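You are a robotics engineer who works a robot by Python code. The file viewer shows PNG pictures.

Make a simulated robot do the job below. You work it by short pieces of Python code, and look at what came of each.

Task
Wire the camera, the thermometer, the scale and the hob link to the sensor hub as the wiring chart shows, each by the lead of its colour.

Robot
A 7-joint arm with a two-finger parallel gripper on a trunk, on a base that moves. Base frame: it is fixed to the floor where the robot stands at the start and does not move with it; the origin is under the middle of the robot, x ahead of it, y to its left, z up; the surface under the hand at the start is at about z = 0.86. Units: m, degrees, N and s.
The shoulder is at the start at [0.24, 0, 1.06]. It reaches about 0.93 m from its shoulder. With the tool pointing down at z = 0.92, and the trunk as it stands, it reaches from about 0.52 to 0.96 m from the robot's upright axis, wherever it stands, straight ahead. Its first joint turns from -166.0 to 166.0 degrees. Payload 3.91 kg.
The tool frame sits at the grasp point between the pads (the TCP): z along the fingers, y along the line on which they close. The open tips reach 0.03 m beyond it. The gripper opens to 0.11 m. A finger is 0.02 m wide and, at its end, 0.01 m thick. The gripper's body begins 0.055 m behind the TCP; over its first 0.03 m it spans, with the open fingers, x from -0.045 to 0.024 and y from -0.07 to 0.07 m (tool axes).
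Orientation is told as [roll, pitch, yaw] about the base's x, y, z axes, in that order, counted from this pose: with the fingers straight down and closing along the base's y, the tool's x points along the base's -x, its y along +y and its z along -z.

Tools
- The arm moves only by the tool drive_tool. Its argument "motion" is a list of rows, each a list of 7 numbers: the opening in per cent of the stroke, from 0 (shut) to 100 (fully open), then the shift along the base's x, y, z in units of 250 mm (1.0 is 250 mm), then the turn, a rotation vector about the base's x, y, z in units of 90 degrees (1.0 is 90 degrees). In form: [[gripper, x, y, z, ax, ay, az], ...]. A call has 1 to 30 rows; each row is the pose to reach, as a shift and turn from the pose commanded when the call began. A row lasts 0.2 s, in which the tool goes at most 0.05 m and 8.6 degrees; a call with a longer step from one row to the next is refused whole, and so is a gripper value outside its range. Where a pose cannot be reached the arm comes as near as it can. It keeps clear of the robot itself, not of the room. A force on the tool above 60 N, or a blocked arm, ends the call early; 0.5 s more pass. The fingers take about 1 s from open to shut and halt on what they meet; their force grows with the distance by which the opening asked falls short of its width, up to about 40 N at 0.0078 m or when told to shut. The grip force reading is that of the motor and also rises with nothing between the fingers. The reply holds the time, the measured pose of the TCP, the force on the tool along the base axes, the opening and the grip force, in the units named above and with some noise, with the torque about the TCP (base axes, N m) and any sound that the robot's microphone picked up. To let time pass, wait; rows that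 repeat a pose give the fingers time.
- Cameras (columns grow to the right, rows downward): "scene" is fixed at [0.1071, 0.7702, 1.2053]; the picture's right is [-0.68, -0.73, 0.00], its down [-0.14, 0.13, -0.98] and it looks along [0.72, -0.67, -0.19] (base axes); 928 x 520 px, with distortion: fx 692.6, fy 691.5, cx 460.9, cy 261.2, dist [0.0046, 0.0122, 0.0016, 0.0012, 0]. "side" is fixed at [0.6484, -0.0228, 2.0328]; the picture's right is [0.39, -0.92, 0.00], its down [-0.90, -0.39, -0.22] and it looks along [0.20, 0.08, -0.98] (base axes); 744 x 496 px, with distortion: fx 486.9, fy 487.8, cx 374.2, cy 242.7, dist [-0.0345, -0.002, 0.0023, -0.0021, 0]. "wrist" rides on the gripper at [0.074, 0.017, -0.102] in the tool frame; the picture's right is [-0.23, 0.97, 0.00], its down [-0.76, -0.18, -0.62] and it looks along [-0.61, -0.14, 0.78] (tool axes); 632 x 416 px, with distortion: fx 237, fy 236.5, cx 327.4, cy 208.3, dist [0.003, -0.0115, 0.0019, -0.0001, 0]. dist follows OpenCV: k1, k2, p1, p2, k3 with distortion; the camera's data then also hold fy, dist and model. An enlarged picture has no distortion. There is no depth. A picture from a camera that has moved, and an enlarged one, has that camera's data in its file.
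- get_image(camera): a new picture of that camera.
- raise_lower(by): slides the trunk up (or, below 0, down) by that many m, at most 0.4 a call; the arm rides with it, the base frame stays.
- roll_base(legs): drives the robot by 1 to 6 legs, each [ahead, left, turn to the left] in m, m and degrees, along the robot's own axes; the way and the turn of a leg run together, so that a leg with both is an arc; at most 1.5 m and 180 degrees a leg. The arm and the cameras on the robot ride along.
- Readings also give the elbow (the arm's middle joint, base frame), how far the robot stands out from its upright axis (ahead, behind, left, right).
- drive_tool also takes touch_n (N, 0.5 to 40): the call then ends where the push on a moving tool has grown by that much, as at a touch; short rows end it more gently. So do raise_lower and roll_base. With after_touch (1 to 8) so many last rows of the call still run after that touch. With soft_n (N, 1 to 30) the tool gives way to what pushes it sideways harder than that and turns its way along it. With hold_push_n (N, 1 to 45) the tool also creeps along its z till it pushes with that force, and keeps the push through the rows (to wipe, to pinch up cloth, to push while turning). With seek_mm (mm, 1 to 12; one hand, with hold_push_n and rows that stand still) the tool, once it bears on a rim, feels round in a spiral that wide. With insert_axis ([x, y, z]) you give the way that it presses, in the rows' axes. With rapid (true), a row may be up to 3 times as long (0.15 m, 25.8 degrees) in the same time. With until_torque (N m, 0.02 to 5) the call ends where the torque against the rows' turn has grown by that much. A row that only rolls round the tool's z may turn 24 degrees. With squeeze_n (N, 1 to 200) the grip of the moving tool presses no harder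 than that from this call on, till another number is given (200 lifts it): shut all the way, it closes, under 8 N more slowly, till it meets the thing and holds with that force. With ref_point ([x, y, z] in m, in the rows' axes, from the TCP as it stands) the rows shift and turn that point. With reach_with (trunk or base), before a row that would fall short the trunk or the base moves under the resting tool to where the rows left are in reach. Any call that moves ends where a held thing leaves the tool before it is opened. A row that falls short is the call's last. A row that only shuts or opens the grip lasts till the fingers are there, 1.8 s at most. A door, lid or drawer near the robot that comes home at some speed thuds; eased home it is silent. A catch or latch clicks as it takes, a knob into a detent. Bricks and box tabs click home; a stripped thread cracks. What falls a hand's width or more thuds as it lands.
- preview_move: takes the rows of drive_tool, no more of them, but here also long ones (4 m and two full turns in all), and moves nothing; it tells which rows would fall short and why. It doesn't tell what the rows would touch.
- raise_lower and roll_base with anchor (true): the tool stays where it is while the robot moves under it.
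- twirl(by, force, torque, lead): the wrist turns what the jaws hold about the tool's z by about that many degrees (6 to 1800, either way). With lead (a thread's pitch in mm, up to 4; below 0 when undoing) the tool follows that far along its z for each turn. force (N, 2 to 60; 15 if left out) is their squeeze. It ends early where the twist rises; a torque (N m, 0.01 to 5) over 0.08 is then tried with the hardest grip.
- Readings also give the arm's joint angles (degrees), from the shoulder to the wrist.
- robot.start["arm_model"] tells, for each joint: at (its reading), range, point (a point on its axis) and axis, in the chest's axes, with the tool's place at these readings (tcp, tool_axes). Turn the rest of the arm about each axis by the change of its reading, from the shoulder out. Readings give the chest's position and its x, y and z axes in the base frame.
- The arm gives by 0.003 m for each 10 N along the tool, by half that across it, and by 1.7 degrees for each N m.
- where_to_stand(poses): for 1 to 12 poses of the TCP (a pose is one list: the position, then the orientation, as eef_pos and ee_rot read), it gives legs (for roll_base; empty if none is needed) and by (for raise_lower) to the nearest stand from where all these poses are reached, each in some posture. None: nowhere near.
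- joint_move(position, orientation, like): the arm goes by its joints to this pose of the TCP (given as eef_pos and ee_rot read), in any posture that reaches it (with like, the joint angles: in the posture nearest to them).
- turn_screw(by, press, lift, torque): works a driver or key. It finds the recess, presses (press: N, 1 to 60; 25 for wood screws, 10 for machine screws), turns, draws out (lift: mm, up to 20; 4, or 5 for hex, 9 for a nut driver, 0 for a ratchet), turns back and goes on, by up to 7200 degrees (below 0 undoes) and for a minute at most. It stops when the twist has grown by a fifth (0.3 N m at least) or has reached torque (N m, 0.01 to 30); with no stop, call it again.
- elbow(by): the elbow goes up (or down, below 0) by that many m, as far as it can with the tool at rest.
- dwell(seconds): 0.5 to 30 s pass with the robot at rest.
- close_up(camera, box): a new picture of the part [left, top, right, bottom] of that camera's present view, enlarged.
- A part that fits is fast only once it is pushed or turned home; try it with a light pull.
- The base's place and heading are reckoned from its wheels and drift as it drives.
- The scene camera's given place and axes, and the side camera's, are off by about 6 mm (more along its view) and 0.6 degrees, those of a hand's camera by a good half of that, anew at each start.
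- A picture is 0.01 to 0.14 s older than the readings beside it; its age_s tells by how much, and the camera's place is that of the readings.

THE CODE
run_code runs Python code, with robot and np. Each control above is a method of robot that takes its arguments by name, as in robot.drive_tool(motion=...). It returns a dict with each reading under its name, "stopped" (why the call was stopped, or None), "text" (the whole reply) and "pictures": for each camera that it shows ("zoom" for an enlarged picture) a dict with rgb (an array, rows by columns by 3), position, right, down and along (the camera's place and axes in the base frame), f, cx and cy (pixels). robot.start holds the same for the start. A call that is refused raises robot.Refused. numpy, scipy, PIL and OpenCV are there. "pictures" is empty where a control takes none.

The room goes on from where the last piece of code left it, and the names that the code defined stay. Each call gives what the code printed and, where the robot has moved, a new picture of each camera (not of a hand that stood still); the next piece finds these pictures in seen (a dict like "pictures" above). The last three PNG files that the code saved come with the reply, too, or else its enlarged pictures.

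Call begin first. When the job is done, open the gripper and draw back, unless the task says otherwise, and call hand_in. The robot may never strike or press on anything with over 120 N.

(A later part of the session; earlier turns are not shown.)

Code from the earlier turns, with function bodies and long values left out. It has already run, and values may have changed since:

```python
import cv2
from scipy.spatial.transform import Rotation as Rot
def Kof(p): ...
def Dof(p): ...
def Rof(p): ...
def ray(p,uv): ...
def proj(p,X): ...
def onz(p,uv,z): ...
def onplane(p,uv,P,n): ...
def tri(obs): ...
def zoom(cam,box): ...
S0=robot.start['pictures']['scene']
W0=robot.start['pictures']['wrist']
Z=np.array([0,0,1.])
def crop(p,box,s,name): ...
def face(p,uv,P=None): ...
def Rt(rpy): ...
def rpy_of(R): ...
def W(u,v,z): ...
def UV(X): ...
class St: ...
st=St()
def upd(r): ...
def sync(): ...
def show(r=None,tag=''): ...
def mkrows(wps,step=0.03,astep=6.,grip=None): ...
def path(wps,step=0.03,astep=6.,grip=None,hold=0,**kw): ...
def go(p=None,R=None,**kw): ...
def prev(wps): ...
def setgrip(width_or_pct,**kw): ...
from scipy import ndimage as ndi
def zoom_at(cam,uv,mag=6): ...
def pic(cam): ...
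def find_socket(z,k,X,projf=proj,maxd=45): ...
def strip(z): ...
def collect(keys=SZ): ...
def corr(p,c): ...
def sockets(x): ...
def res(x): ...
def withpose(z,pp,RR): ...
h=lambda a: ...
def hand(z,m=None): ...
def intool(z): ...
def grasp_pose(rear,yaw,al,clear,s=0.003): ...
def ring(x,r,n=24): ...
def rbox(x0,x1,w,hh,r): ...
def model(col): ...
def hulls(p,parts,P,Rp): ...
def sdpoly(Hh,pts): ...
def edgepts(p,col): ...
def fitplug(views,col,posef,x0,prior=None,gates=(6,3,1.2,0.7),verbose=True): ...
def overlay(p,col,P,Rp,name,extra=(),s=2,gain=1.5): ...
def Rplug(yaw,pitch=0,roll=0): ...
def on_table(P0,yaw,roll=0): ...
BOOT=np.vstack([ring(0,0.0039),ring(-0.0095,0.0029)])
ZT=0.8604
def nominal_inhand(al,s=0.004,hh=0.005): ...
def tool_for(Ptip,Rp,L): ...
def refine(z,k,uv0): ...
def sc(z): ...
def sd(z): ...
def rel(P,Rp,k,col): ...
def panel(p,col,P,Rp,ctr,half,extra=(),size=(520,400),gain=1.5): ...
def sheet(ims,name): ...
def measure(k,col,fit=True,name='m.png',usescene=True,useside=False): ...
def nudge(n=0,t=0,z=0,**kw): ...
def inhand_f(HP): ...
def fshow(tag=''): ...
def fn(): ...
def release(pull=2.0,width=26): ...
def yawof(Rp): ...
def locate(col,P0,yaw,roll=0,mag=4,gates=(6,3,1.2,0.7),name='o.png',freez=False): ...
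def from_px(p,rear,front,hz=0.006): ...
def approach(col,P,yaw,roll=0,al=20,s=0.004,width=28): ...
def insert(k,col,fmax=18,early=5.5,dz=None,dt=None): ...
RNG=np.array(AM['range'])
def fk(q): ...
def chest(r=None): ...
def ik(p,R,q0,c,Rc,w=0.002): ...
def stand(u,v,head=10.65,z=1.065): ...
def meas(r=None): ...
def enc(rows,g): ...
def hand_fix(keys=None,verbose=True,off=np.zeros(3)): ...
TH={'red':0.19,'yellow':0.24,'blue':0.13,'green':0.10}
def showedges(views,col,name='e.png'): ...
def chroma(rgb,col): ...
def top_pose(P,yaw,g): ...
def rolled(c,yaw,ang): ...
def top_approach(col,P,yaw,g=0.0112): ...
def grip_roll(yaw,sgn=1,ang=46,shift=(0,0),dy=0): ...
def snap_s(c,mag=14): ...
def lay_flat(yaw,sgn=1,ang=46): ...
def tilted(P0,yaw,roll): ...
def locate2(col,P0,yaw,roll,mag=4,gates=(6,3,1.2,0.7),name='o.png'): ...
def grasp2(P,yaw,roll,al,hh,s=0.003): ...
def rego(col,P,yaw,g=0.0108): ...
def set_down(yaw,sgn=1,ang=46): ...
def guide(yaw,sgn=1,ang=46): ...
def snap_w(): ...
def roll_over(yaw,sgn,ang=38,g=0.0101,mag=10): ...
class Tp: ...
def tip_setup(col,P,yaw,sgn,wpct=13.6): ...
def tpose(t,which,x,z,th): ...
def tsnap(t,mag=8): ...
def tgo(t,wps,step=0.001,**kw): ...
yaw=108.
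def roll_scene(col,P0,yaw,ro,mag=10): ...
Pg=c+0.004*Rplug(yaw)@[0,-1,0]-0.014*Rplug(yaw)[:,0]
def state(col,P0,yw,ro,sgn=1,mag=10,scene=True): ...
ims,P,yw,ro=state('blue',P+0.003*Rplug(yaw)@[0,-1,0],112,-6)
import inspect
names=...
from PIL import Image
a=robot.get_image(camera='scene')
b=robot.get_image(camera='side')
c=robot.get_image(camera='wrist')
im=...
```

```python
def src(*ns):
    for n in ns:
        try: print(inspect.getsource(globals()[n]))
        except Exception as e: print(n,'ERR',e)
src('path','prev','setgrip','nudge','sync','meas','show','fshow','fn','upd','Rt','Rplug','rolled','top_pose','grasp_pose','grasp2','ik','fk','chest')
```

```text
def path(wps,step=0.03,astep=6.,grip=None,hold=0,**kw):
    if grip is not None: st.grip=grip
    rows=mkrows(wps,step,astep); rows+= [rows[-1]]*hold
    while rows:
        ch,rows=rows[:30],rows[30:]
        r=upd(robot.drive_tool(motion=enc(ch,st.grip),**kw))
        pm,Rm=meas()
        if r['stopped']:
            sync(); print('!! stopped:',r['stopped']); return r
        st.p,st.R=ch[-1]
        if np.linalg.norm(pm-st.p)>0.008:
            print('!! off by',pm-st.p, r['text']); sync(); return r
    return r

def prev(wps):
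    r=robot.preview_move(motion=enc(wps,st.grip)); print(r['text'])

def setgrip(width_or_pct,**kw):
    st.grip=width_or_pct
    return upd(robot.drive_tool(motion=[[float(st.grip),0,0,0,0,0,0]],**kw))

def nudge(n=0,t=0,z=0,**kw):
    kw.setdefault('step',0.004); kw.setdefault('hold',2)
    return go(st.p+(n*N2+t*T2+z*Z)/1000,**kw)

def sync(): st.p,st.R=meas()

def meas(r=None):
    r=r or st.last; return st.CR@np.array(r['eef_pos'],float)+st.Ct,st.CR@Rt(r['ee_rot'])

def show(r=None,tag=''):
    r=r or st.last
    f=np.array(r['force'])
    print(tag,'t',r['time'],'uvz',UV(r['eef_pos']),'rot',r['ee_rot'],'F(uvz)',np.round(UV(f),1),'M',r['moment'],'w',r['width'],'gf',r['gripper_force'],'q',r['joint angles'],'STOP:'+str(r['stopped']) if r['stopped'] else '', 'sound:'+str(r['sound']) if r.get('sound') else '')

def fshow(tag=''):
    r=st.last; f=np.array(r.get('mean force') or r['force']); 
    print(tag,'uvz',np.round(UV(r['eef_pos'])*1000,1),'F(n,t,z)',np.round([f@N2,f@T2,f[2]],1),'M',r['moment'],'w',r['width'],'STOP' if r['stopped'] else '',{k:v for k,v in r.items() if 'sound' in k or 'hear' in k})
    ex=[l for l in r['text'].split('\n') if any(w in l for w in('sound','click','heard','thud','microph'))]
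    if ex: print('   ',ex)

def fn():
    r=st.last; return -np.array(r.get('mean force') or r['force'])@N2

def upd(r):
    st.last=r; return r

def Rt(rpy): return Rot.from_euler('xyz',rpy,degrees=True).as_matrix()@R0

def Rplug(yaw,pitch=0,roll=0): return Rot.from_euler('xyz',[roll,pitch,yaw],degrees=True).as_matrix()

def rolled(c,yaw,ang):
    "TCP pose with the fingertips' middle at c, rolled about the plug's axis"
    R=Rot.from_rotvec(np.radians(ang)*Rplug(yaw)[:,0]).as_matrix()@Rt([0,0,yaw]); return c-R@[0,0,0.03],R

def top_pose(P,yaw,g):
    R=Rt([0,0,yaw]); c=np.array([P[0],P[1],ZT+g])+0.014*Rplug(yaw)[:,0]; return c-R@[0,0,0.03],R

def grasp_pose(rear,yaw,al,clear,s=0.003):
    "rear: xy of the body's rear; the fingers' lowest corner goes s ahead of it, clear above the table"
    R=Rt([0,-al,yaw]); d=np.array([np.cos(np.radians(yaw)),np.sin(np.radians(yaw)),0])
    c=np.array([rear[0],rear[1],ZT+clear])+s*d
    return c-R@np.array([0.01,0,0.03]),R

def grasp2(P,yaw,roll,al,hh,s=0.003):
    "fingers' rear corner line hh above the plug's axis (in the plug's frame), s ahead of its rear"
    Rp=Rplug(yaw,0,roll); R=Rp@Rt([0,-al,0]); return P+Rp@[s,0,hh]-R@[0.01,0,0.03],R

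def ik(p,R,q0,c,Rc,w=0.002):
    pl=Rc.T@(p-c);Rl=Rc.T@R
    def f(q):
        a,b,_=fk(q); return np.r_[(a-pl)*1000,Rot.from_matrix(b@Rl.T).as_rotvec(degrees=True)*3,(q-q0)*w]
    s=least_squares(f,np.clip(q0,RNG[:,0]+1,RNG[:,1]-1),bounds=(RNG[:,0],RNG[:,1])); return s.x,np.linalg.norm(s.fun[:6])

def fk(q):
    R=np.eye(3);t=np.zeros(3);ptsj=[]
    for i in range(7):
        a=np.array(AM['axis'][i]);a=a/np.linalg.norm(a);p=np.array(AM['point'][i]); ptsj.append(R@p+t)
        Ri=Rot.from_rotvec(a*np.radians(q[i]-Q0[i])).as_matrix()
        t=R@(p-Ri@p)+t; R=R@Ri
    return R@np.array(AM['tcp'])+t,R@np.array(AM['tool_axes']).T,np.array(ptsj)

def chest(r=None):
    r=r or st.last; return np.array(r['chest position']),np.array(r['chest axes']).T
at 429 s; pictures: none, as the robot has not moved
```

```python
print(RNG.tolist()); q=np.array(st.last['joint angles']); p,R,pj=fk(np.zeros(7)); print(np.round(pj,3),p)
print(np.round(BOOT.min(0),4),np.round(BOOT.max(0),4))
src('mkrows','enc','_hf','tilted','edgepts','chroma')
c0,Rc0=chest(); print('chest uv',UV(c0),'base uv',UV([0.1221,-0.0345,0]))
```

```text
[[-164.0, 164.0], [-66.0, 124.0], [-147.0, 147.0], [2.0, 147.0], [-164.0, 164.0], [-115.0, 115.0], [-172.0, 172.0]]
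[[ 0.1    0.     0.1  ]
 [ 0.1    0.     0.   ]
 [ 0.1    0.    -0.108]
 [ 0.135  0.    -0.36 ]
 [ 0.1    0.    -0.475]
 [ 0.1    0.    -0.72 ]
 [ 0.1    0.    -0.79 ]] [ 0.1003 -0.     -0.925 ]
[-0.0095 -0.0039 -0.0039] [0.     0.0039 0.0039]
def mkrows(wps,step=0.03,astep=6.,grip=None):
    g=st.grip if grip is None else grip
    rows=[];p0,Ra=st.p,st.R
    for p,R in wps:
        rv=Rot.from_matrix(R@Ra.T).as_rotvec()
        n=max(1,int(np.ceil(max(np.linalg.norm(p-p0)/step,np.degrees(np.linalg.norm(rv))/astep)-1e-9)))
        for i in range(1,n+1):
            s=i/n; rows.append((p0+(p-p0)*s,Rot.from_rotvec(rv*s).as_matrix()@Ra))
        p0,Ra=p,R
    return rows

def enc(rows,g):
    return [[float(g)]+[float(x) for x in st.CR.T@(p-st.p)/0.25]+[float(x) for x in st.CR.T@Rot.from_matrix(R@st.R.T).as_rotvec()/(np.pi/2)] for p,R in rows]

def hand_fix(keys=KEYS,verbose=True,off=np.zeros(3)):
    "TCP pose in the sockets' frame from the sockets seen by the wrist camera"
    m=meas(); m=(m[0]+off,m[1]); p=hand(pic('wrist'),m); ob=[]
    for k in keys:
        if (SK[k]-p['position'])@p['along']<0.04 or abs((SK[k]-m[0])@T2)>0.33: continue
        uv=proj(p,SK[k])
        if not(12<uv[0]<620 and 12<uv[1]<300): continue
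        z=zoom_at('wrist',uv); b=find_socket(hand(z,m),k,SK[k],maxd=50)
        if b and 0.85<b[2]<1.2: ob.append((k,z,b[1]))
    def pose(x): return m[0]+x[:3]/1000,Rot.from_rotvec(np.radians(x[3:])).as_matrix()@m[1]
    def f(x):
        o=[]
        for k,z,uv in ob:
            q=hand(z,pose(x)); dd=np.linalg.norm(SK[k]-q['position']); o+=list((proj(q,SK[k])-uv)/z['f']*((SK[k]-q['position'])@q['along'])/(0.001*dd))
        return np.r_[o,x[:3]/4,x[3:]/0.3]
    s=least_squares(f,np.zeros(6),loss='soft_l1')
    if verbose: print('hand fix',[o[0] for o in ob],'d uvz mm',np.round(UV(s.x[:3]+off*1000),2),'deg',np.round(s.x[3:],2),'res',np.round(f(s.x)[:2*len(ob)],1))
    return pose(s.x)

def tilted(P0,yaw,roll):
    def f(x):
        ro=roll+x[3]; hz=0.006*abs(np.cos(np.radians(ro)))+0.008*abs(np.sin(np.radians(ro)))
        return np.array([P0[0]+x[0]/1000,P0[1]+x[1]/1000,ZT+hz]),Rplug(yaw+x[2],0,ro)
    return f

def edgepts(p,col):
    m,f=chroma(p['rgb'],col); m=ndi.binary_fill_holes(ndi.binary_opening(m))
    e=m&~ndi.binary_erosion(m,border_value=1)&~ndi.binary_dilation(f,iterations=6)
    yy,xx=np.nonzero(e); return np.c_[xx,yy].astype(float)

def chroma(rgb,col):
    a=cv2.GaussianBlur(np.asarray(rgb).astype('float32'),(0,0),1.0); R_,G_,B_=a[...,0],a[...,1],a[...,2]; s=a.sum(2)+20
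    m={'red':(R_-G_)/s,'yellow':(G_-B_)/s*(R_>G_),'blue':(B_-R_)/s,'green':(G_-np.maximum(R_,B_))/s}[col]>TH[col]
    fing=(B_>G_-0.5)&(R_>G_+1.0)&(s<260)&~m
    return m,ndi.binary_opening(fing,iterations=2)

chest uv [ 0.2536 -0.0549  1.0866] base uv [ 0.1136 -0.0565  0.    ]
at 429 s; pictures: none, as the robot has not moved
```

```python
YT=10.65
def chest_at(u,v,head=YT,z=1.0866):
    Rc=Rot.from_euler('z',head,degrees=True).as_matrix(); return W(u,v,z)+0.14*Rc[:,0],Rc
def edge_pose(c,yaw,ang,al=0,pitch=0):
    "fingertip centre c; plug axis yaw/pitch; tool rolled by ang about the plug axis"
    R=Rplug(yaw,pitch,ang)@Rt([0,-al,0]); return c-R@[0,0,0.03],R
yawE=YT+135
cE=W(0.502,0.41,ZT+0.001)
for ang in(90,-90): print(ang,UV(edge_pose(cE,yawE,ang)[1][:,2]))
rng=np.random.default_rng(0)
def sols(p,R,c,Rc,n=25):
    out=[]
    for i in range(n):
        q0=rng.uniform(RNG[:,0],RNG[:,1])*0.8; q,e=ik(p,R,q0,c,Rc)
        if e<0.5: out.append(q)
    return out
def margin(q): return np.min(np.minimum(q-RNG[:,0],RNG[:,1]-q))
qn=np.array(st.last['joint angles'])
for (bu,bv) in [(0.114,-0.056),(-0.05,-0.056),(-0.15,0.0),(-0.2,0.1),(-0.3,0.2)]:
    c,Rc=chest_at(bu,bv); q=qn.copy(); print('base',bu,bv)
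    seq=[rolled(W(0.665,0.205,ZT+0.001),YT+100,0),rolled(W(0.6,0.32,ZT+0.01),YT+130,0)]+[edge_pose(cE,yawE,a) for a in(0,30,60,90)]
    for p,R in seq:
        q,e=ik(p,R,q,c,Rc); pj=fk(q)[2]@Rc.T+c; print('  ',np.round(q),round(e,1),'elbow',np.round(UV(pj[3]),2),'wrist',np.round(UV(pj[5]),2))
```

```text
90 [-0.7071 -0.7071 -0.    ]
-90 [ 0.7071  0.7071 -0.    ]
base 0.114 -0.056
   [ 21.  89. -88. 123.  90. -92.   1.] 0.0 elbow [ 0.7  -0.15  1.08] wrist [0.66 0.2  1.1 ]
   [  0.  90. -87. 114.  91. -93. -16.] 0.0 elbow [ 0.71 -0.02  1.09] wrist [0.6  0.32 1.11]
   [-19.  90. -88. 106.  90. -92. -10.] 0.0 elbow [0.68 0.1  1.09] wrist [0.5  0.41 1.1 ]
   [ -27.   83.  -85.   80.  110. -107.  -23.] 0.0 elbow [0.66 0.14 1.05] wrist [0.59 0.49 1.06]
   [ -44.   95. -124.   49.  156. -115.  -47.] 0.0 elbow [0.59 0.22 1.1 ] wrist [0.65 0.55 0.98]
   [ -36.   85. -115.   52.  164. -115.  -34.] 62.7 elbow [0.62 0.18 1.04] wrist [0.67 0.52 0.91]
base -0.05 -0.056
   [ 18.  92. -90.  94.  92. -90. -24.] 0.0 elbow [ 0.54 -0.14  1.1 ] wrist [0.66 0.2  1.1 ]
   [  3.  92. -90.  91.  92. -90. -42.] 0.0 elbow [ 0.55 -0.04  1.1 ] wrist [0.6  0.32 1.11]
   [-11.  92. -90.  90.  92. -90. -34.] 0.0 elbow [0.54 0.05 1.1 ] wrist [0.5  0.41 1.1 ]
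   [ -28.   87.  -89.   53.  105. -114.  -51.] 0.0 elbow [0.49 0.14 1.07] wrist [0.59 0.49 1.06]
   [ -44.   98. -147.   32.  163. -115.  -70.] 46.9 elbow [0.44 0.21 1.1 ] wrist [0.62 0.51 1.01]
   [ -36.   94. -134.   40.  164. -115.  -57.] 120.9 elbow [0.47 0.17 1.09] wrist [0.63 0.47 0.96]
base -0.15 0.0
   [ 18.  93. -92.  76.  93. -89. -42.] 0.0 elbow [ 0.44 -0.08  1.1 ] wrist [0.66 0.2  1.1 ]
   [  7.  93. -91.  78.  93. -90. -59.] 0.0 elbow [ 0.45 -0.01  1.11] wrist [0.6  0.32 1.11]
   [ -3.  93. -92.  84.  93. -89. -48.] 0.0 elbow [0.45 0.05 1.1 ] wrist [0.5  0.41 1.1 ]
   [ -24.   90.  -94.   41.  104. -115.  -67.] 0.0 elbow [0.4  0.18 1.08] wrist [0.59 0.49 1.06]
   [ -37.   97. -147.   29.  153. -115.  -81.] 62.4 elbow [0.37 0.23 1.1 ] wrist [0.6  0.5  1.02]
   [ -33.   97. -147.   37.  159. -115.  -75.] 139.5 elbow [0.38 0.21 1.1 ] wrist [0.6  0.48 0.98]
base -0.2 0.1
   [ 25.  93. -93.  69.  94. -89. -56.] 0.0 elbow [ 0.38 -0.02  1.1 ] wrist [0.66 0.2  1.1 ]
   [ 18.  94. -92.  79.  94. -89. -69.] 0.0 elbow [0.39 0.02 1.11] wrist [0.6  0.32 1.11]
   [ 11.  93. -92.  91.  93. -88. -56.] 0.0 elbow [0.4  0.06 1.11] wrist [0.5  0.41 1.1 ]
   [  -9.   90.  -95.   55.  103. -115.  -70.] 0.0 elbow [0.39 0.19 1.09] wrist [0.59 0.49 1.06]
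   [ -27.  100. -147.   36.  145. -115.  -88.] 48.8 elbow [0.35 0.28 1.12] wrist [0.6  0.52 1.02]
   [ -26.  100. -147.   44.  145. -115.  -86.] 128.4 elbow [0.36 0.27 1.12] wrist [0.58 0.52 0.98]
base -0.3 0.2
   [  5.  89. -76.  11.  76. -92. -94.] 1.0 elbow [0.3  0.2  1.09] wrist [0.66 0.2  1.1 ]
   [ 16.  85. -77.  55.  78. -98. -93.] 0.0 elbow [0.29 0.13 1.06] wrist [0.6  0.32 1.11]
   [  18.   81.  -78.   79.   79. -100.  -76.] 0.0 elbow [0.29 0.12 1.04] wrist [0.5  0.41 1.1 ]
   [  -8.   92. -101.   34.   98. -115.  -94.] 0.0 elbow [0.29 0.28 1.09] wrist [0.59 0.49 1.06]
   [ -20.   96. -147.   26.  131. -115. -105.] 62.7 elbow [0.27 0.34 1.09] wrist [0.57 0.53 1.02]
   [ -20.   96. -147.   35.  120. -115. -110.] 136.7 elbow [0.27 0.34 1.09] wrist [0.54 0.55 0.97]
at 429 s; pictures: none, as the robot has not moved
```

```python
for (bu,bv) in [(0.114,-0.056),(0.0,-0.056),(-0.1,-0.056),(-0.2,0.0),(-0.2,0.1),(-0.25,0.15)]:
    c,Rc=chest_at(bu,bv); q=qn.copy(); print('base',bu,bv)
    seq=[rolled(W(0.665,0.205,ZT+0.001),YT+100,0),rolled(W(0.6,0.32,ZT+0.01),YT+130,0)]+[edge_pose(cE,yawE,-a) for a in(0,15,30,45,60,75,90)]
    for i,(p,R) in enumerate(seq):
        q,e=ik(p,R,q,c,Rc); pj=fk(q)[2]@Rc.T+c
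        if i%2==0: print('  ',np.round(q),round(e,1),'elbow',np.round(UV(pj[3]),2),'wrist',np.round(UV(pj[5]),2))
```

```text
base 0.114 -0.056
   [ 21.  89. -88. 123.  90. -92.   1.] 0.0 elbow [ 0.7  -0.15  1.08] wrist [0.66 0.2  1.1 ]
   [-19.  90. -88. 106.  90. -92. -10.] 0.0 elbow [0.68 0.1  1.09] wrist [0.5  0.41 1.1 ]
   [-18.  93. -95. 126.  60. -89.  10.] 0.0 elbow [0.69 0.09 1.1 ] wrist [0.42 0.33 1.06]
   [ -24.   94. -112.  135.   24. -102.   29.] 0.0 elbow [0.67 0.12 1.1 ] wrist [0.36 0.27 0.98]
   [ -23.   72. -123.  129.  -29. -115.   14.] 0.0 elbow [0.65 0.1  0.96] wrist [0.34 0.24 0.86]
base 0.0 -0.056
   [ 20.  91. -89. 104.  91. -90. -16.] 0.0 elbow [ 0.59 -0.15  1.09] wrist [0.66 0.2  1.1 ]
   [-13.  91. -90.  96.  91. -90. -26.] 0.0 elbow [0.58 0.06 1.09] wrist [0.5  0.41 1.1 ]
   [ -5.  91. -94. 120.  59. -81.  -7.] 0.0 elbow [0.6  0.01 1.09] wrist [0.42 0.33 1.06]
   [  -4.   88. -108.  132.   16.  -87.   12.] 0.0 elbow [0.6  0.01 1.06] wrist [0.36 0.27 0.98]
   [ -10.   83. -127.  126.  -25. -100.   24.] 0.0 elbow [0.58 0.04 1.02] wrist [0.34 0.24 0.86]
base -0.1 -0.056
   [ 15.  92. -91.  83.  93. -89. -32.] 0.0 elbow [ 0.5  -0.12  1.1 ] wrist [0.66 0.2  1.1 ]
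   [-11.  92. -91.  82.  92. -89. -42.] 0.0 elbow [0.49 0.05 1.1 ] wrist [0.5  0.41 1.1 ]
   [  1.  91. -94. 109.  62. -74. -21.] 0.0 elbow [ 0.5  -0.02  1.09] wrist [0.42 0.33 1.06]
   [   7.   82. -103.  123.   15.  -72.   -3.] 0.0 elbow [ 0.5  -0.06  1.03] wrist [0.36 0.27 0.98]
   [   8.   72. -117.  120.  -33.  -75.   14.] 0.0 elbow [ 0.48 -0.07  0.96] wrist [0.34 0.24 0.86]
base -0.2 0.0
   [ 12.  93. -94.  60.  94. -88. -52.] 0.0 elbow [ 0.4  -0.04  1.1 ] wrist [0.66 0.2  1.1 ]
   [ -5.  93. -93.  74.  94. -88. -57.] 0.0 elbow [0.4  0.06 1.11] wrist [0.5  0.41 1.1 ]
   [ 11.  90. -93. 104.  66. -68. -37.] 0.0 elbow [ 0.4  -0.03  1.08] wrist [0.42 0.33 1.06]
   [ 22.  75. -98. 119.  19. -59. -21.] 0.0 elbow [ 0.37 -0.1   0.99] wrist [0.36 0.27 0.98]
   [  32.   52. -105.  115.  -36.  -43.   -7.] 0.0 elbow [ 0.29 -0.12  0.86] wrist [0.34 0.24 0.86]
base -0.2 0.1
   [ 25.  93. -93.  69.  94. -89. -56.] 0.0 elbow [ 0.38 -0.02  1.1 ] wrist [0.66 0.2  1.1 ]
   [ 11.  93. -92.  91.  93. -88. -56.] 0.0 elbow [0.4  0.06 1.11] wrist [0.5  0.41 1.1 ]
   [ 27.  87. -92. 116.  65. -68. -42.] 0.0 elbow [ 0.38 -0.03  1.07] wrist [0.42 0.33 1.06]
   [ 41.  70. -99. 129.  22. -55. -33.] 0.0 elbow [ 0.32 -0.09  0.96] wrist [0.36 0.27 0.98]
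   [  60.   40. -111.  124.  -22.  -26.  -33.] 0.0 elbow [ 0.18 -0.08  0.8 ] wrist [0.34 0.24 0.86]
base -0.25 0.15
   [ 21.  93. -94.  52.  95. -88. -69.] 0.0 elbow [0.34 0.05 1.1 ] wrist [0.66 0.2  1.1 ]
   [ 16.  94. -93.  86.  95. -87. -65.] 0.0 elbow [0.34 0.08 1.11] wrist [0.5  0.41 1.1 ]
   [ 33.  87. -92. 111.  70. -65. -53.] 0.0 elbow [ 0.31 -0.02  1.07] wrist [0.42 0.33 1.06]
   [ 48.  68. -96. 124.  31. -47. -47.] 0.0 elbow [ 0.24 -0.07  0.95] wrist [0.36 0.27 0.98]
   [  65.   39. -105.  120.    2.  -17.  -54.] 0.0 elbow [ 0.11 -0.04  0.8 ] wrist [0.34 0.24 0.86]
at 429 s; pictures: none, as the robot has not moved
```

```python
pm,Rm=meas(); tipc=pm+Rm@[0,0,0.03]
r=go(st.p+0.02*Z,step=0.003); 
p,R=rolled(np.array([tipc[0],tipc[1],ZT+0.05]),112,0); r=go(p,R,step=0.015,grip=26,hold=1); show()
r=upd(robot.roll_base(legs=[[-0.25,0.03,0]],anchor=True)); print(r['text']); sync(); show()
Ps,yws=locate('blue',P+0.012*Rplug(yw)[:,1],yw,roll=90,gates=(10,6,3,1.2,0.7)); print(UV(Ps),yws)
```

```text
t 432.1 uvz [0.662  0.2069 0.9412] rot [-0.1, -0.1, 112.0] F(uvz) [ 0.1 -0.6  0.2] M [-0.01, -0.01, 0.01] w 0.028 gf 0.0 q [21.4, 94.4, -83.2, 122.6, 97.3, -93.2, 0.3]  
time: 437.7
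eef_pos: [0.618, 0.3273, 0.9405]
ee_rot: [0.1, -0.1, 112.3]
force: [-0.2, 0.0, -0.1]
moment: [0.01, 0.0, 0.01]
width: 0.028
gripper_force: 0.0
joint angles: [16.1, 93.0, -86.0, 77.0, 92.2, -94.6, -40.4]
elbow: [0.4709, -0.0034, 1.1205]
trunk travel left (down, up): [-0.609, 0.073]
robot x, y, heading: [-0.1245, -0.0513, 10.8]
stands out: [0.859, 0.34, 0.34, 0.34]
chest position: [0.0144, -0.0238, 1.0942]
chest axes: [[0.9822, 0.1877, -0.0004], [-0.1877, 0.9822, 0.0], [0.0004, 0.0, 1.0]]
 t 437.7 uvz [0.6678 0.2075 0.9405] rot [0.1, -0.1, 112.3] F(uvz) [-0.2  0.  -0.1] M [0.01, 0.0, 0.01] w 0.028 gf 0.0 q [16.1, 93.0, -86.0, 77.0, 92.2, -94.6, -40.4]  
fit [ 5.02  0.53 -0.16] n [348] rms mm 0.21
[0.6533 0.1887 0.8684] 119.02424607594953
at 438 s; pictures: scene, wrist, side, o.png
```

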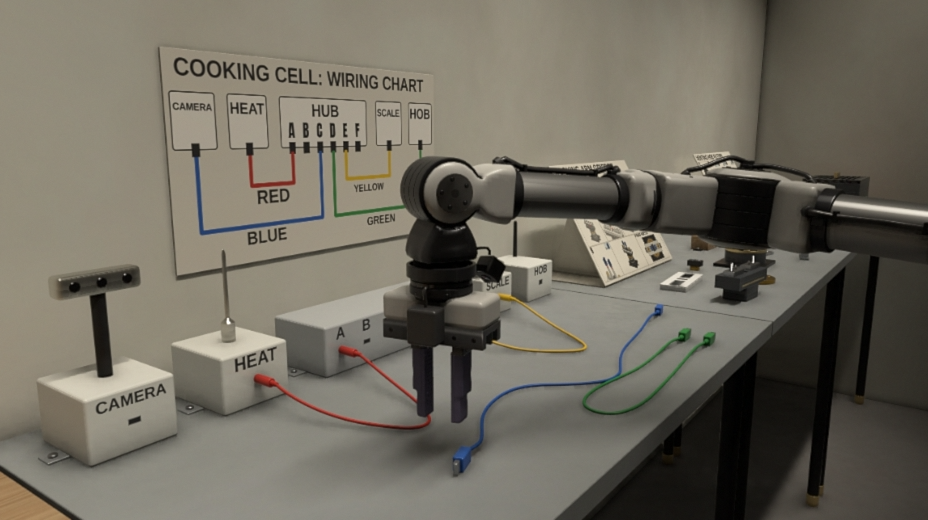

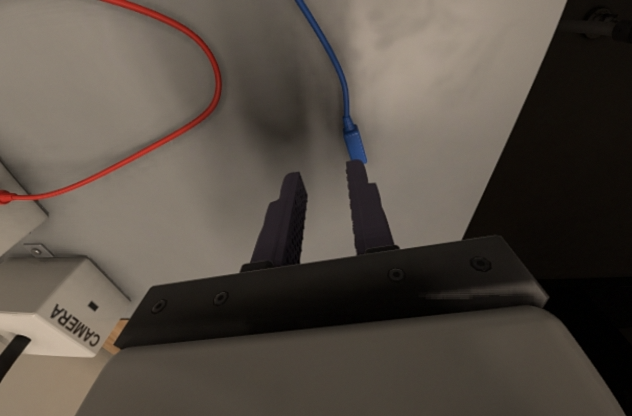

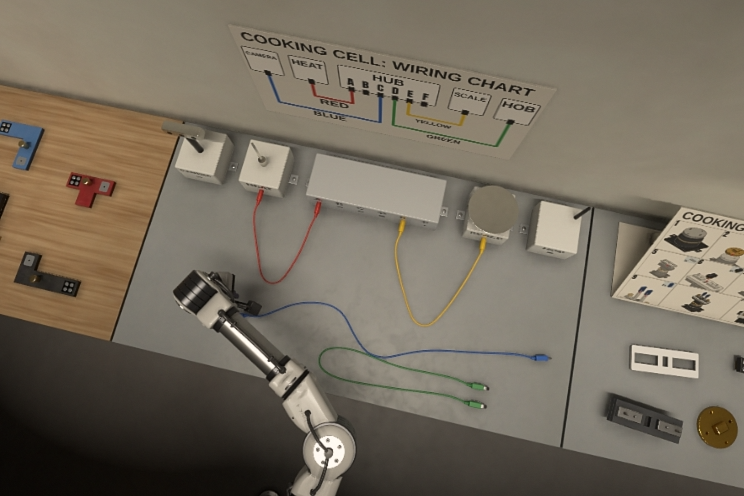

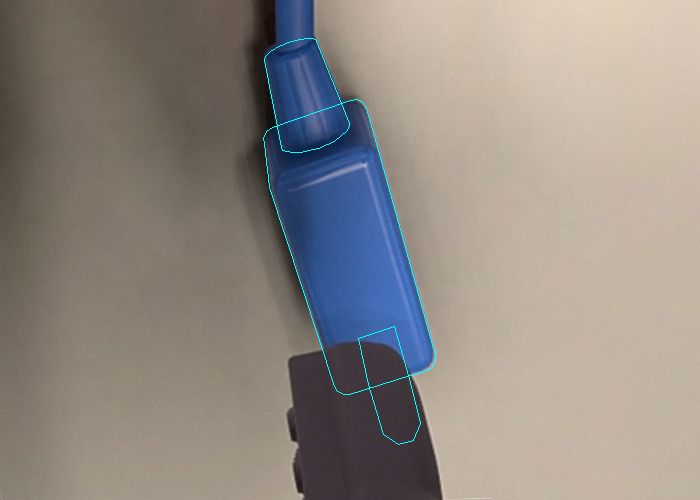

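```python
P,yaw=top_approach('blue',Ps,yws,g=0.004)
r=setgrip(0,squeeze_n=14); r=upd(robot.dwell(seconds=0.5)); show()
def tips(): return st.p+st.R@[0,0,0.03]
r=go(st.p+0.004*Z,step=0.002)
wps=[rolled(W(0.660,0.275,ZT+0.008),YT+112,0),rolled(W(0.615,0.315,ZT+0.008),YT+130,0),rolled(W(0.56,0.365,ZT+0.008),YT+135,0)]
r=path(wps,step=0.008,astep=4,hold=2); show()
```

```text
t 438.6 uvz [0.6457 0.2038 0.9203] rot [0.0, 0.0, 118.8] F(uvz) [-0.3  0.1  0. ] M [0.03, 0.01, 0.02] w 0.028 gf 0.1 q [18.9, 91.0, -86.7, 83.7, 90.7, -93.4, -43.2]  
fit [ 0.51  0.77 -0.01] n [333] rms mm 0.29
 uvz [644.6 204.5 893.9] F(n,t,z) [-0.  -0.1 -0.4] M [0.0, 0.01, 0.04] w 0.028  {}
fit [-1.62  0.14 -1.08] n [270] rms mm 0.26
tips-rear mm [14.2  0.1 -4.5] yaw diff -0.9
 t 442.9 uvz [0.6446 0.2045 0.8938] rot [0.2, -0.1, 118.8] F(uvz) [-0.4  0.2  0.8] M [0.0, 0.01, -0.02] w 0.0112 gf 16.0 q [19.0, 88.9, -87.9, 83.8, 88.8, -91.9, -43.2]  
 t 449.7 uvz [0.5548 0.3657 0.8996] rot [0.0, -0.1, 145.5] F(uvz) [ 1.2 -0.  -0.2] M [-0.01, 0.06, -0.01] w 0.0112 gf 15.7 q [-0.9, 87.1, -85.1, 80.7, 86.5, -94.3, -53.4]
at 450 s; pictures: scene, wrist, side, o.png, s.png
```

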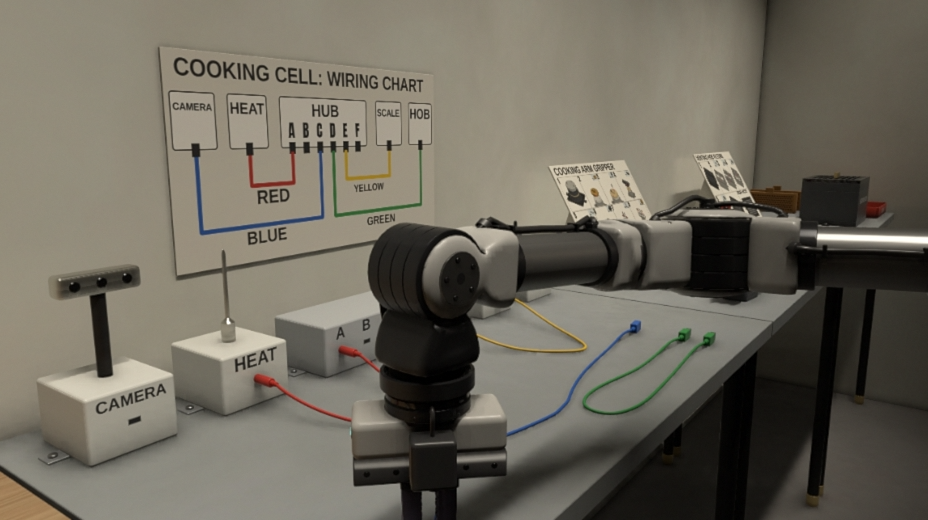

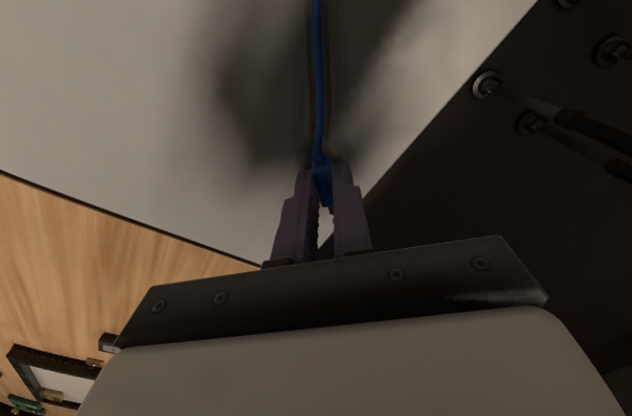

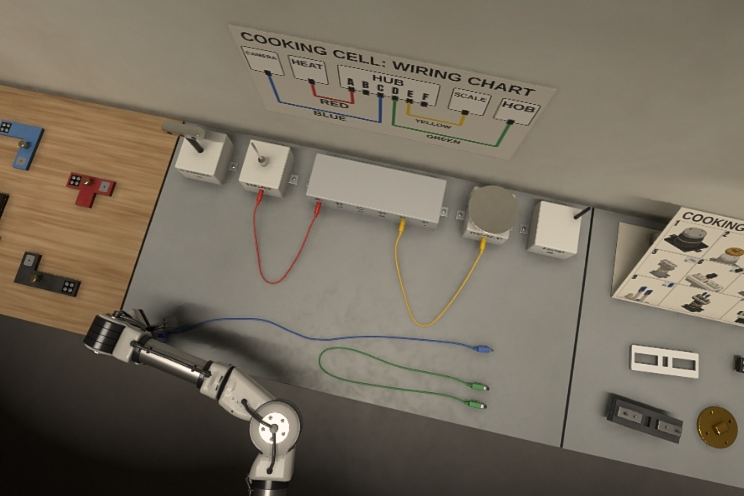

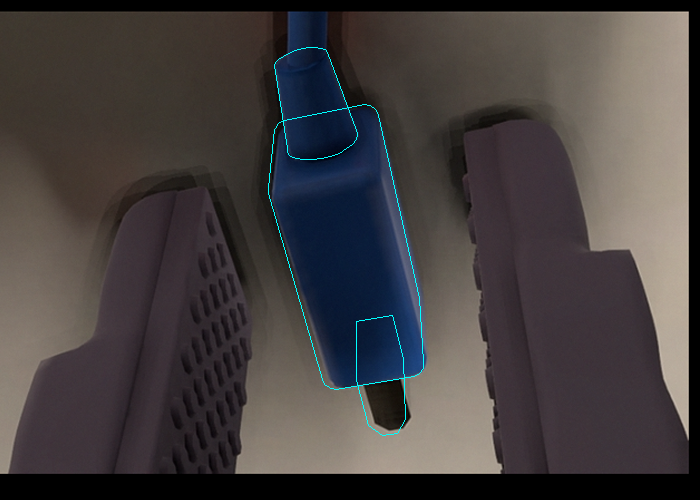

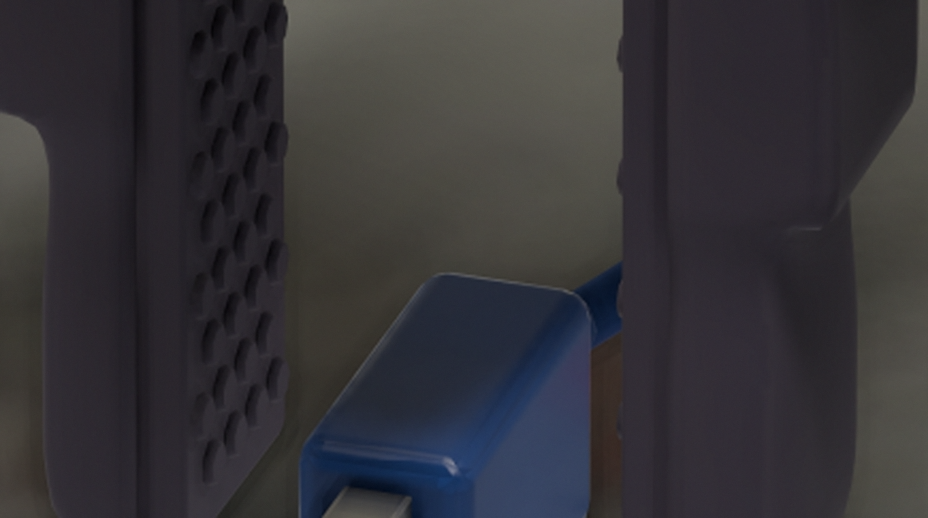

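```python
def edge_u(vs,u0=0.52,span=0.025,z=None,verbose=True):
    p=hand(z or pic('wrist')); g=cv2.GaussianBlur(np.asarray(p['rgb']).astype('float32').mean(2),(0,0),0.7); out=[]
    for v in vs:
        us=np.arange(u0-span,u0+span,0.0002); uv=proj(p,[W(u,v,ZT) for u in us])
        if uv.min()<2 or uv[:,0].max()>629 or uv[:,1].max()>413: continue
        a=ndi.map_coordinates(g,[uv[:,1],uv[:,0]],order=1); d=np.gradient(a); i=np.argmax(d); out.append((v,us[i],a[max(0,i-20)],a[min(len(a)-1,i+20)]))
    if verbose: print(np.round(out,4))
    return np.array(out)
E=edge_u(np.arange(0.15,0.40,0.02))
z=zoom_at('wrist',(400,150),3); Image.fromarray(z['rgb']).point(lambda v:min(255,int(v*1.5))).save('o.png')
prev([rolled(W(0.502,0.423,ZT+0.002),yawE,0)]+[edge_pose(W(0.502,0.423,ZT+0.001),yawE,-a) for a in(30,60,90)])
```

```text
[[  0.17     0.5168  17.681  139.5667]
 [  0.27     0.5242  21.0679 149.5229]
 [  0.29     0.5244  23.4743 145.1984]
 [  0.31     0.5242  22.3717 126.2942]
 [  0.33     0.5244  21.2697 124.6098]
 [  0.35     0.5242  25.168  114.131 ]
 [  0.37     0.5234  24.7995  41.1338]
 [  0.39     0.5402  29.4707  37.6045]]
every row is in reach
at 450 s; pictures: scene, wrist, side, o.png
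```

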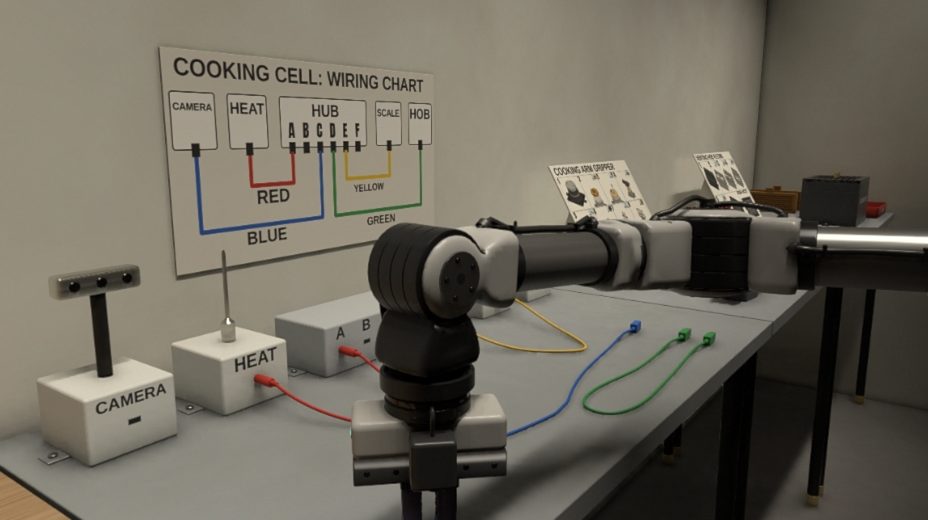

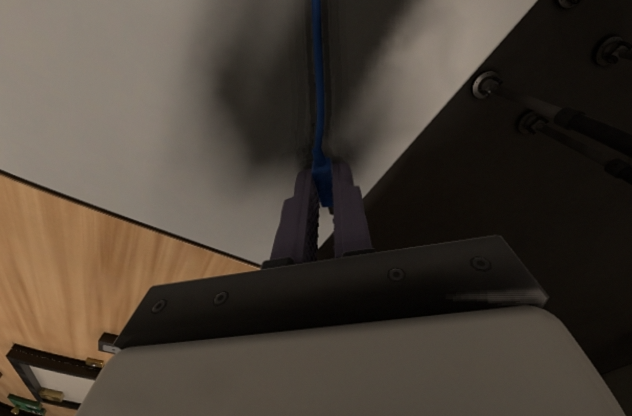

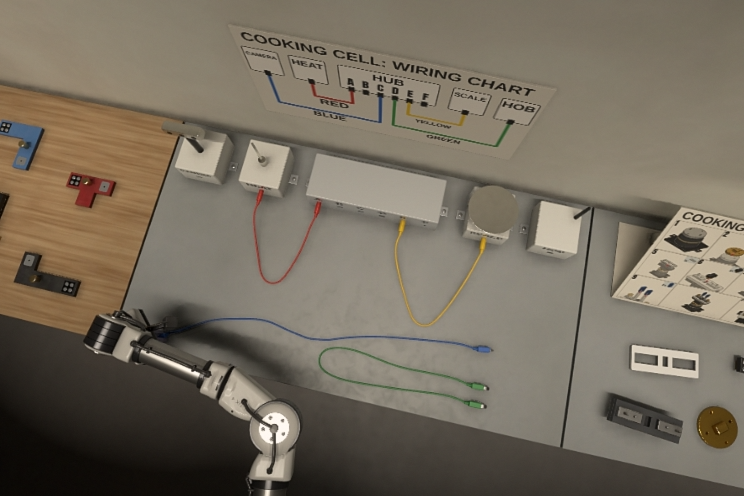

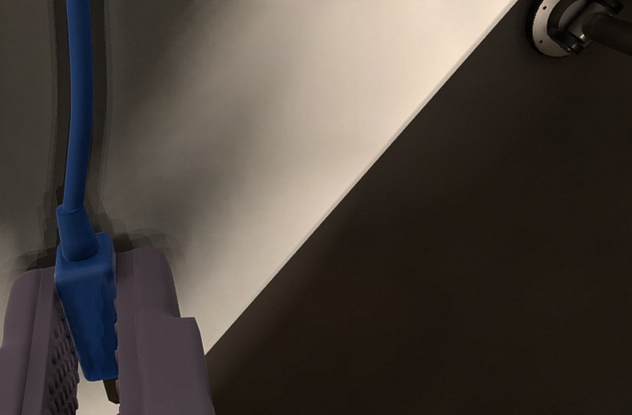

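```python
UE=0.5243
cE=W(UE-0.0165,0.4172,ZT+0.008)
r=path([rolled(cE,yawE,0),rolled(cE-0.0065*Z,yawE,0)],step=0.004,hold=2,touch_n=4); fshow()
def wz(box=(240,90,420,250),gain=1.7,size=(540,480)):
    return Image.fromarray(zoom('wrist',list(box))['rgb']).point(lambda v:min(255,int(v*gain))).resize(size)
i0=wz()
r=setgrip(15.5); r=upd(robot.dwell(seconds=0.8)); fshow()
i1=wz(); sheet([i0,i1],'o.png')
```

```text
uvz [503.1 419.2 892. ] F(n,t,z) [-0.1  0.  -0.1] M [0.01, -0.02, -0.01] w 0.0112  {}
 uvz [503.1 419.2 892. ] F(n,t,z) [ 0.  -0.1 -0.2] M [0.02, 0.02, 0.0] w 0.0172  {}
at 456 s; pictures: scene, wrist, side, o.png
```

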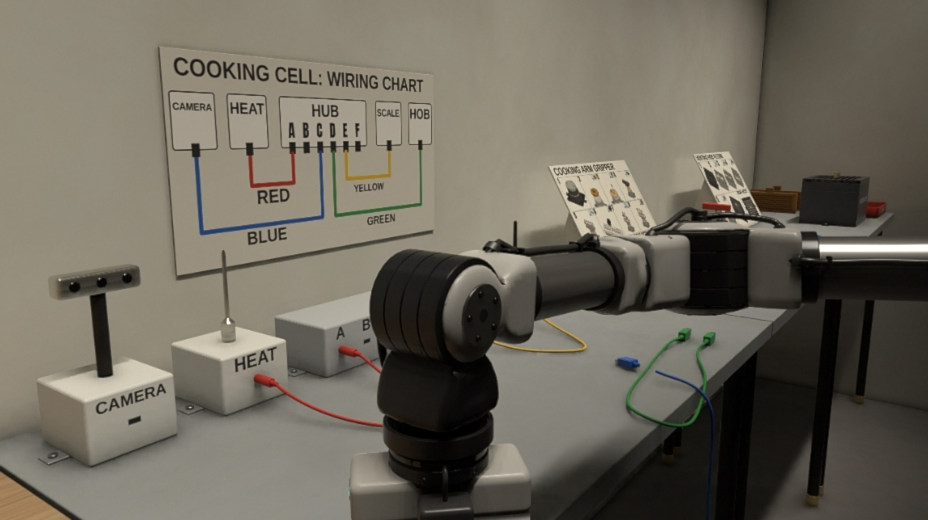

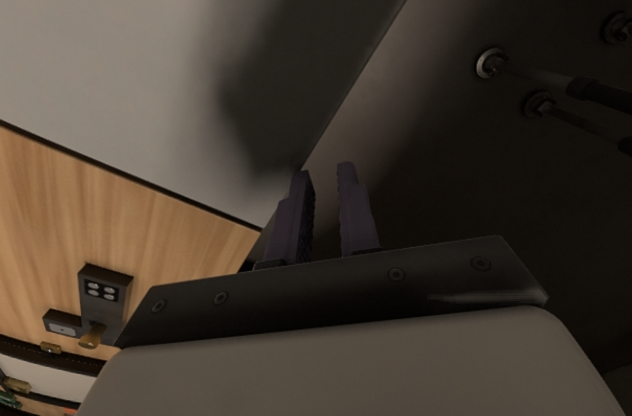

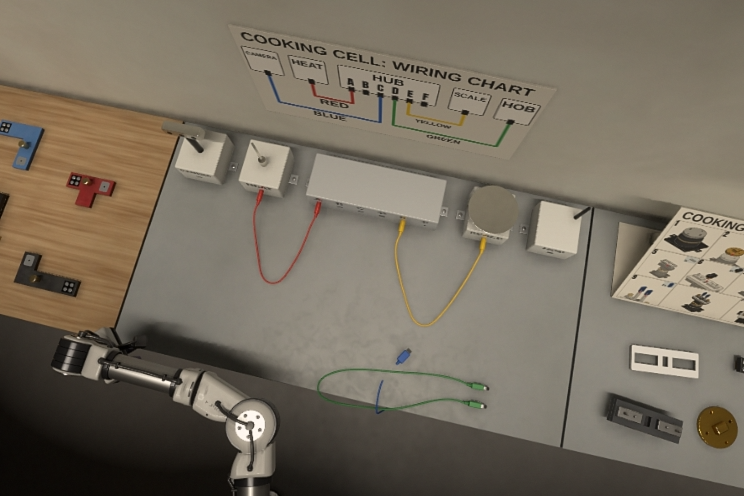

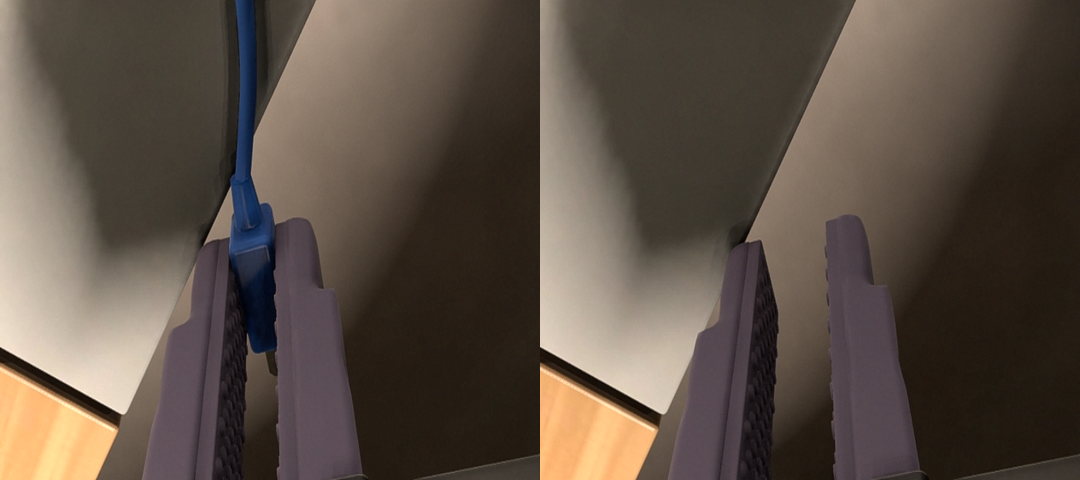

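```python
a=robot.get_image(camera='scene'); b=robot.get_image(camera='side'); c=robot.get_image(camera='wrist')
for r,k in ((a,'scene'),(b,'side'),(c,'wrist')):
    im=Image.fromarray(r['pictures'][k]['rgb']).point(lambda v:int(255*(v/255)**0.6)); im=im.resize((int(im.width*1.6),int(im.height*1.6)),Image.LANCZOS); im.save('now_%s.png'%k)
print(c['text']); print(st.last['text'])
```

```text
taken
time: 456.1
eef_pos: [0.417, 0.505, 0.892]
ee_rot: [0.1, -0.1, 145.5]
force: [-0.1, -0.3, 0.3]
mean force: [0.06, -0.1, -0.21]
moment: [0.02, 0.02, 0.0]
width: 0.0172
gripper_force: 0.1
joint angles: [-8.0, 85.8, -84.6, 80.7, 85.1, -94.5, -46.4]
elbow: [0.4396, 0.1457, 1.0709]
trunk travel left (down, up): [-0.609, 0.073]
robot x, y, heading: [-0.1246, -0.0513, 10.8]
stands out: [0.697, 0.34, 0.499, 0.34]
chest position: [0.014, -0.0239, 1.0943]
chest axes: [[0.9822, 0.1877, 0.0], [-0.1877, 0.9822, 0.0], [0.0, 0.0, 1.0]]
at 457 s; pictures: now_scene.png, now_side.png, now_wrist.png
```

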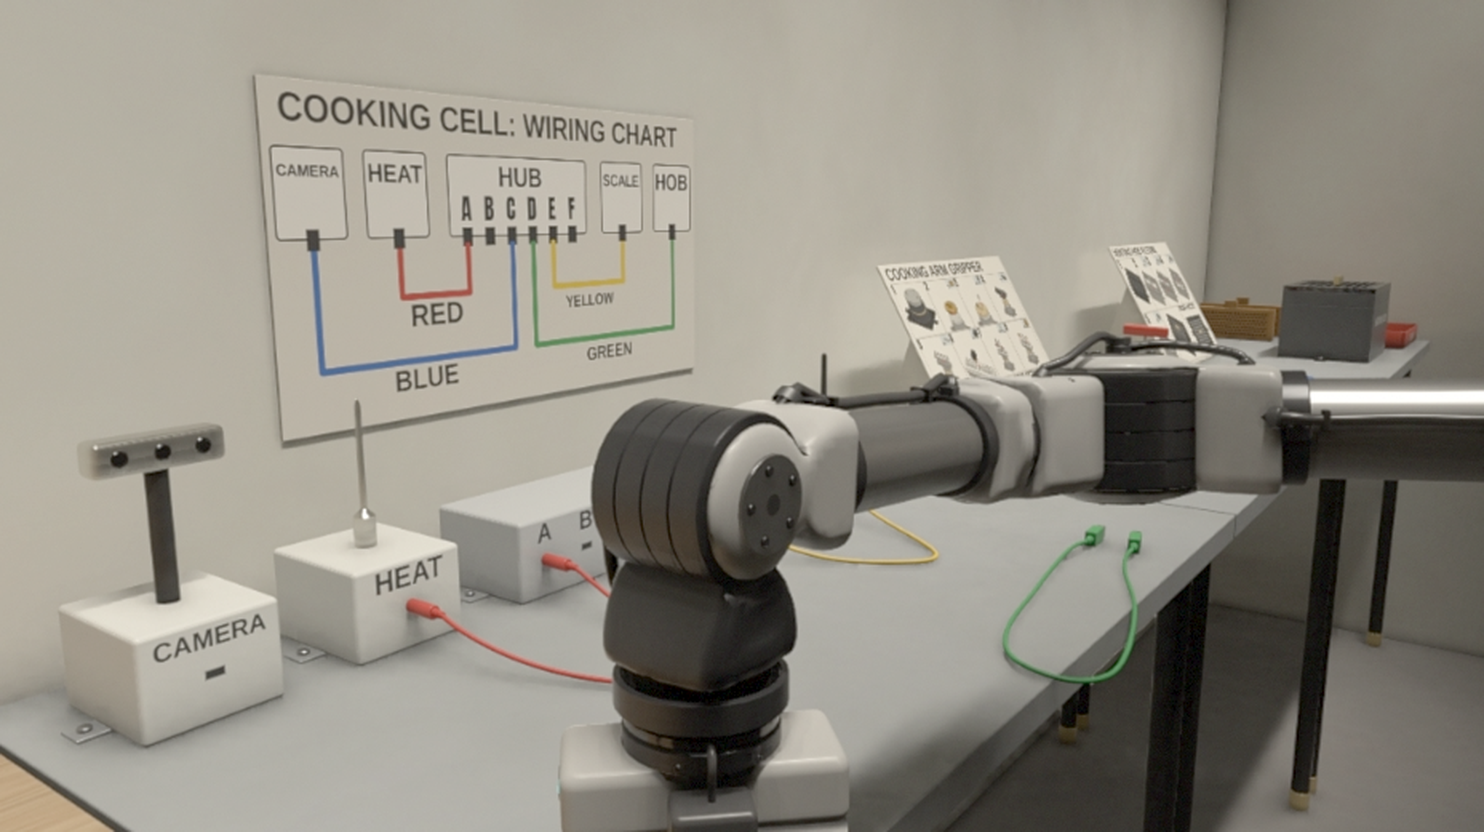

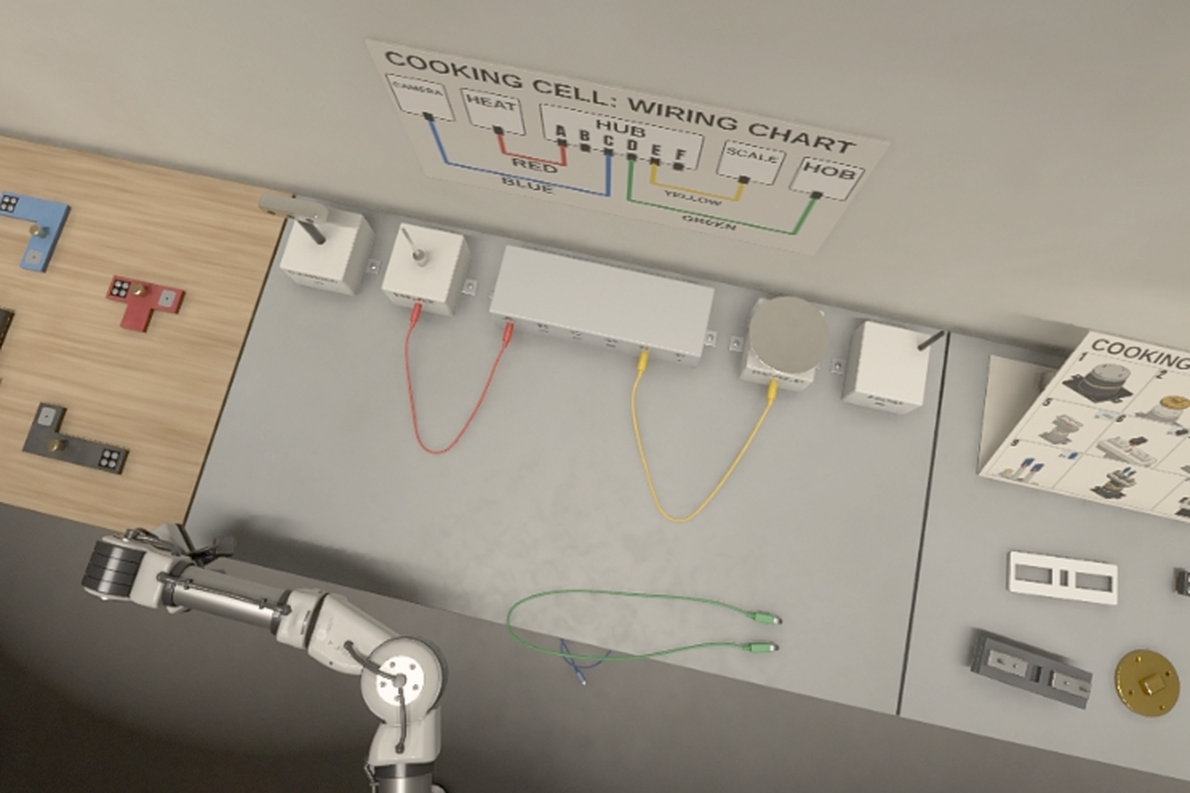

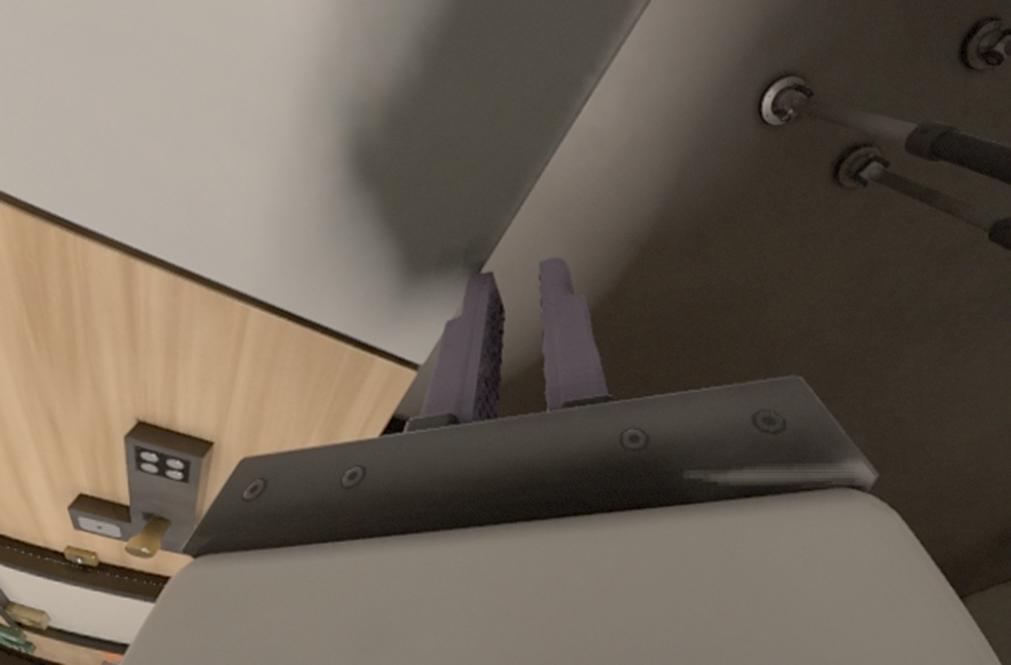

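```python
def trace(p,col,z,th=None,box=None):
    old=TH[col]
    if th: TH[col]=th
    m,_=chroma(p['rgb'],col); TH[col]=old
    if box: mm=np.zeros_like(m); mm[box[1]:box[3],box[0]:box[2]]=True; m&=mm
    yy,xx=np.nonzero(m); return np.array([UV(onz(p,(x,y),z)) for x,y in zip(xx,yy)])
zt=sd(zoom('side',[300,340,510,480])); Image.fromarray(zt['rgb']).point(lambda v:int(255*(v/255)**0.6)).save('o.png')
G=trace(zt,'green',ZT+0.002,0.05); print('green apex',G[np.argmax(G[:,1])],'min u',G[np.argmin(G[:,0])])
r=go(st.p+0.07*Z,step=0.02)
r=path([rolled(W(0.55,0.2,ZT+0.07),YT+70,0),rolled(W(0.55,0.0,ZT+0.05),YT,0)],step=0.03,astep=8,grip=20,hold=2); show()
```

```text
green apex [ 0.5293 -0.018   0.8624] min u [ 0.4942 -0.0872  0.8624]
 t 462.2 uvz [0.5441 0.0012 0.9406] rot [0.3, -0.1, 10.4] F(uvz) [-0.4 -0.2  0.2] M [-0.02, 0.0, 0.02] w 0.0223 gf 0.1 q [55.1, 93.5, -83.9, 116.3, 95.9, -93.5, 61.9]
at 462 s; pictures: scene, wrist, side, o.png
```

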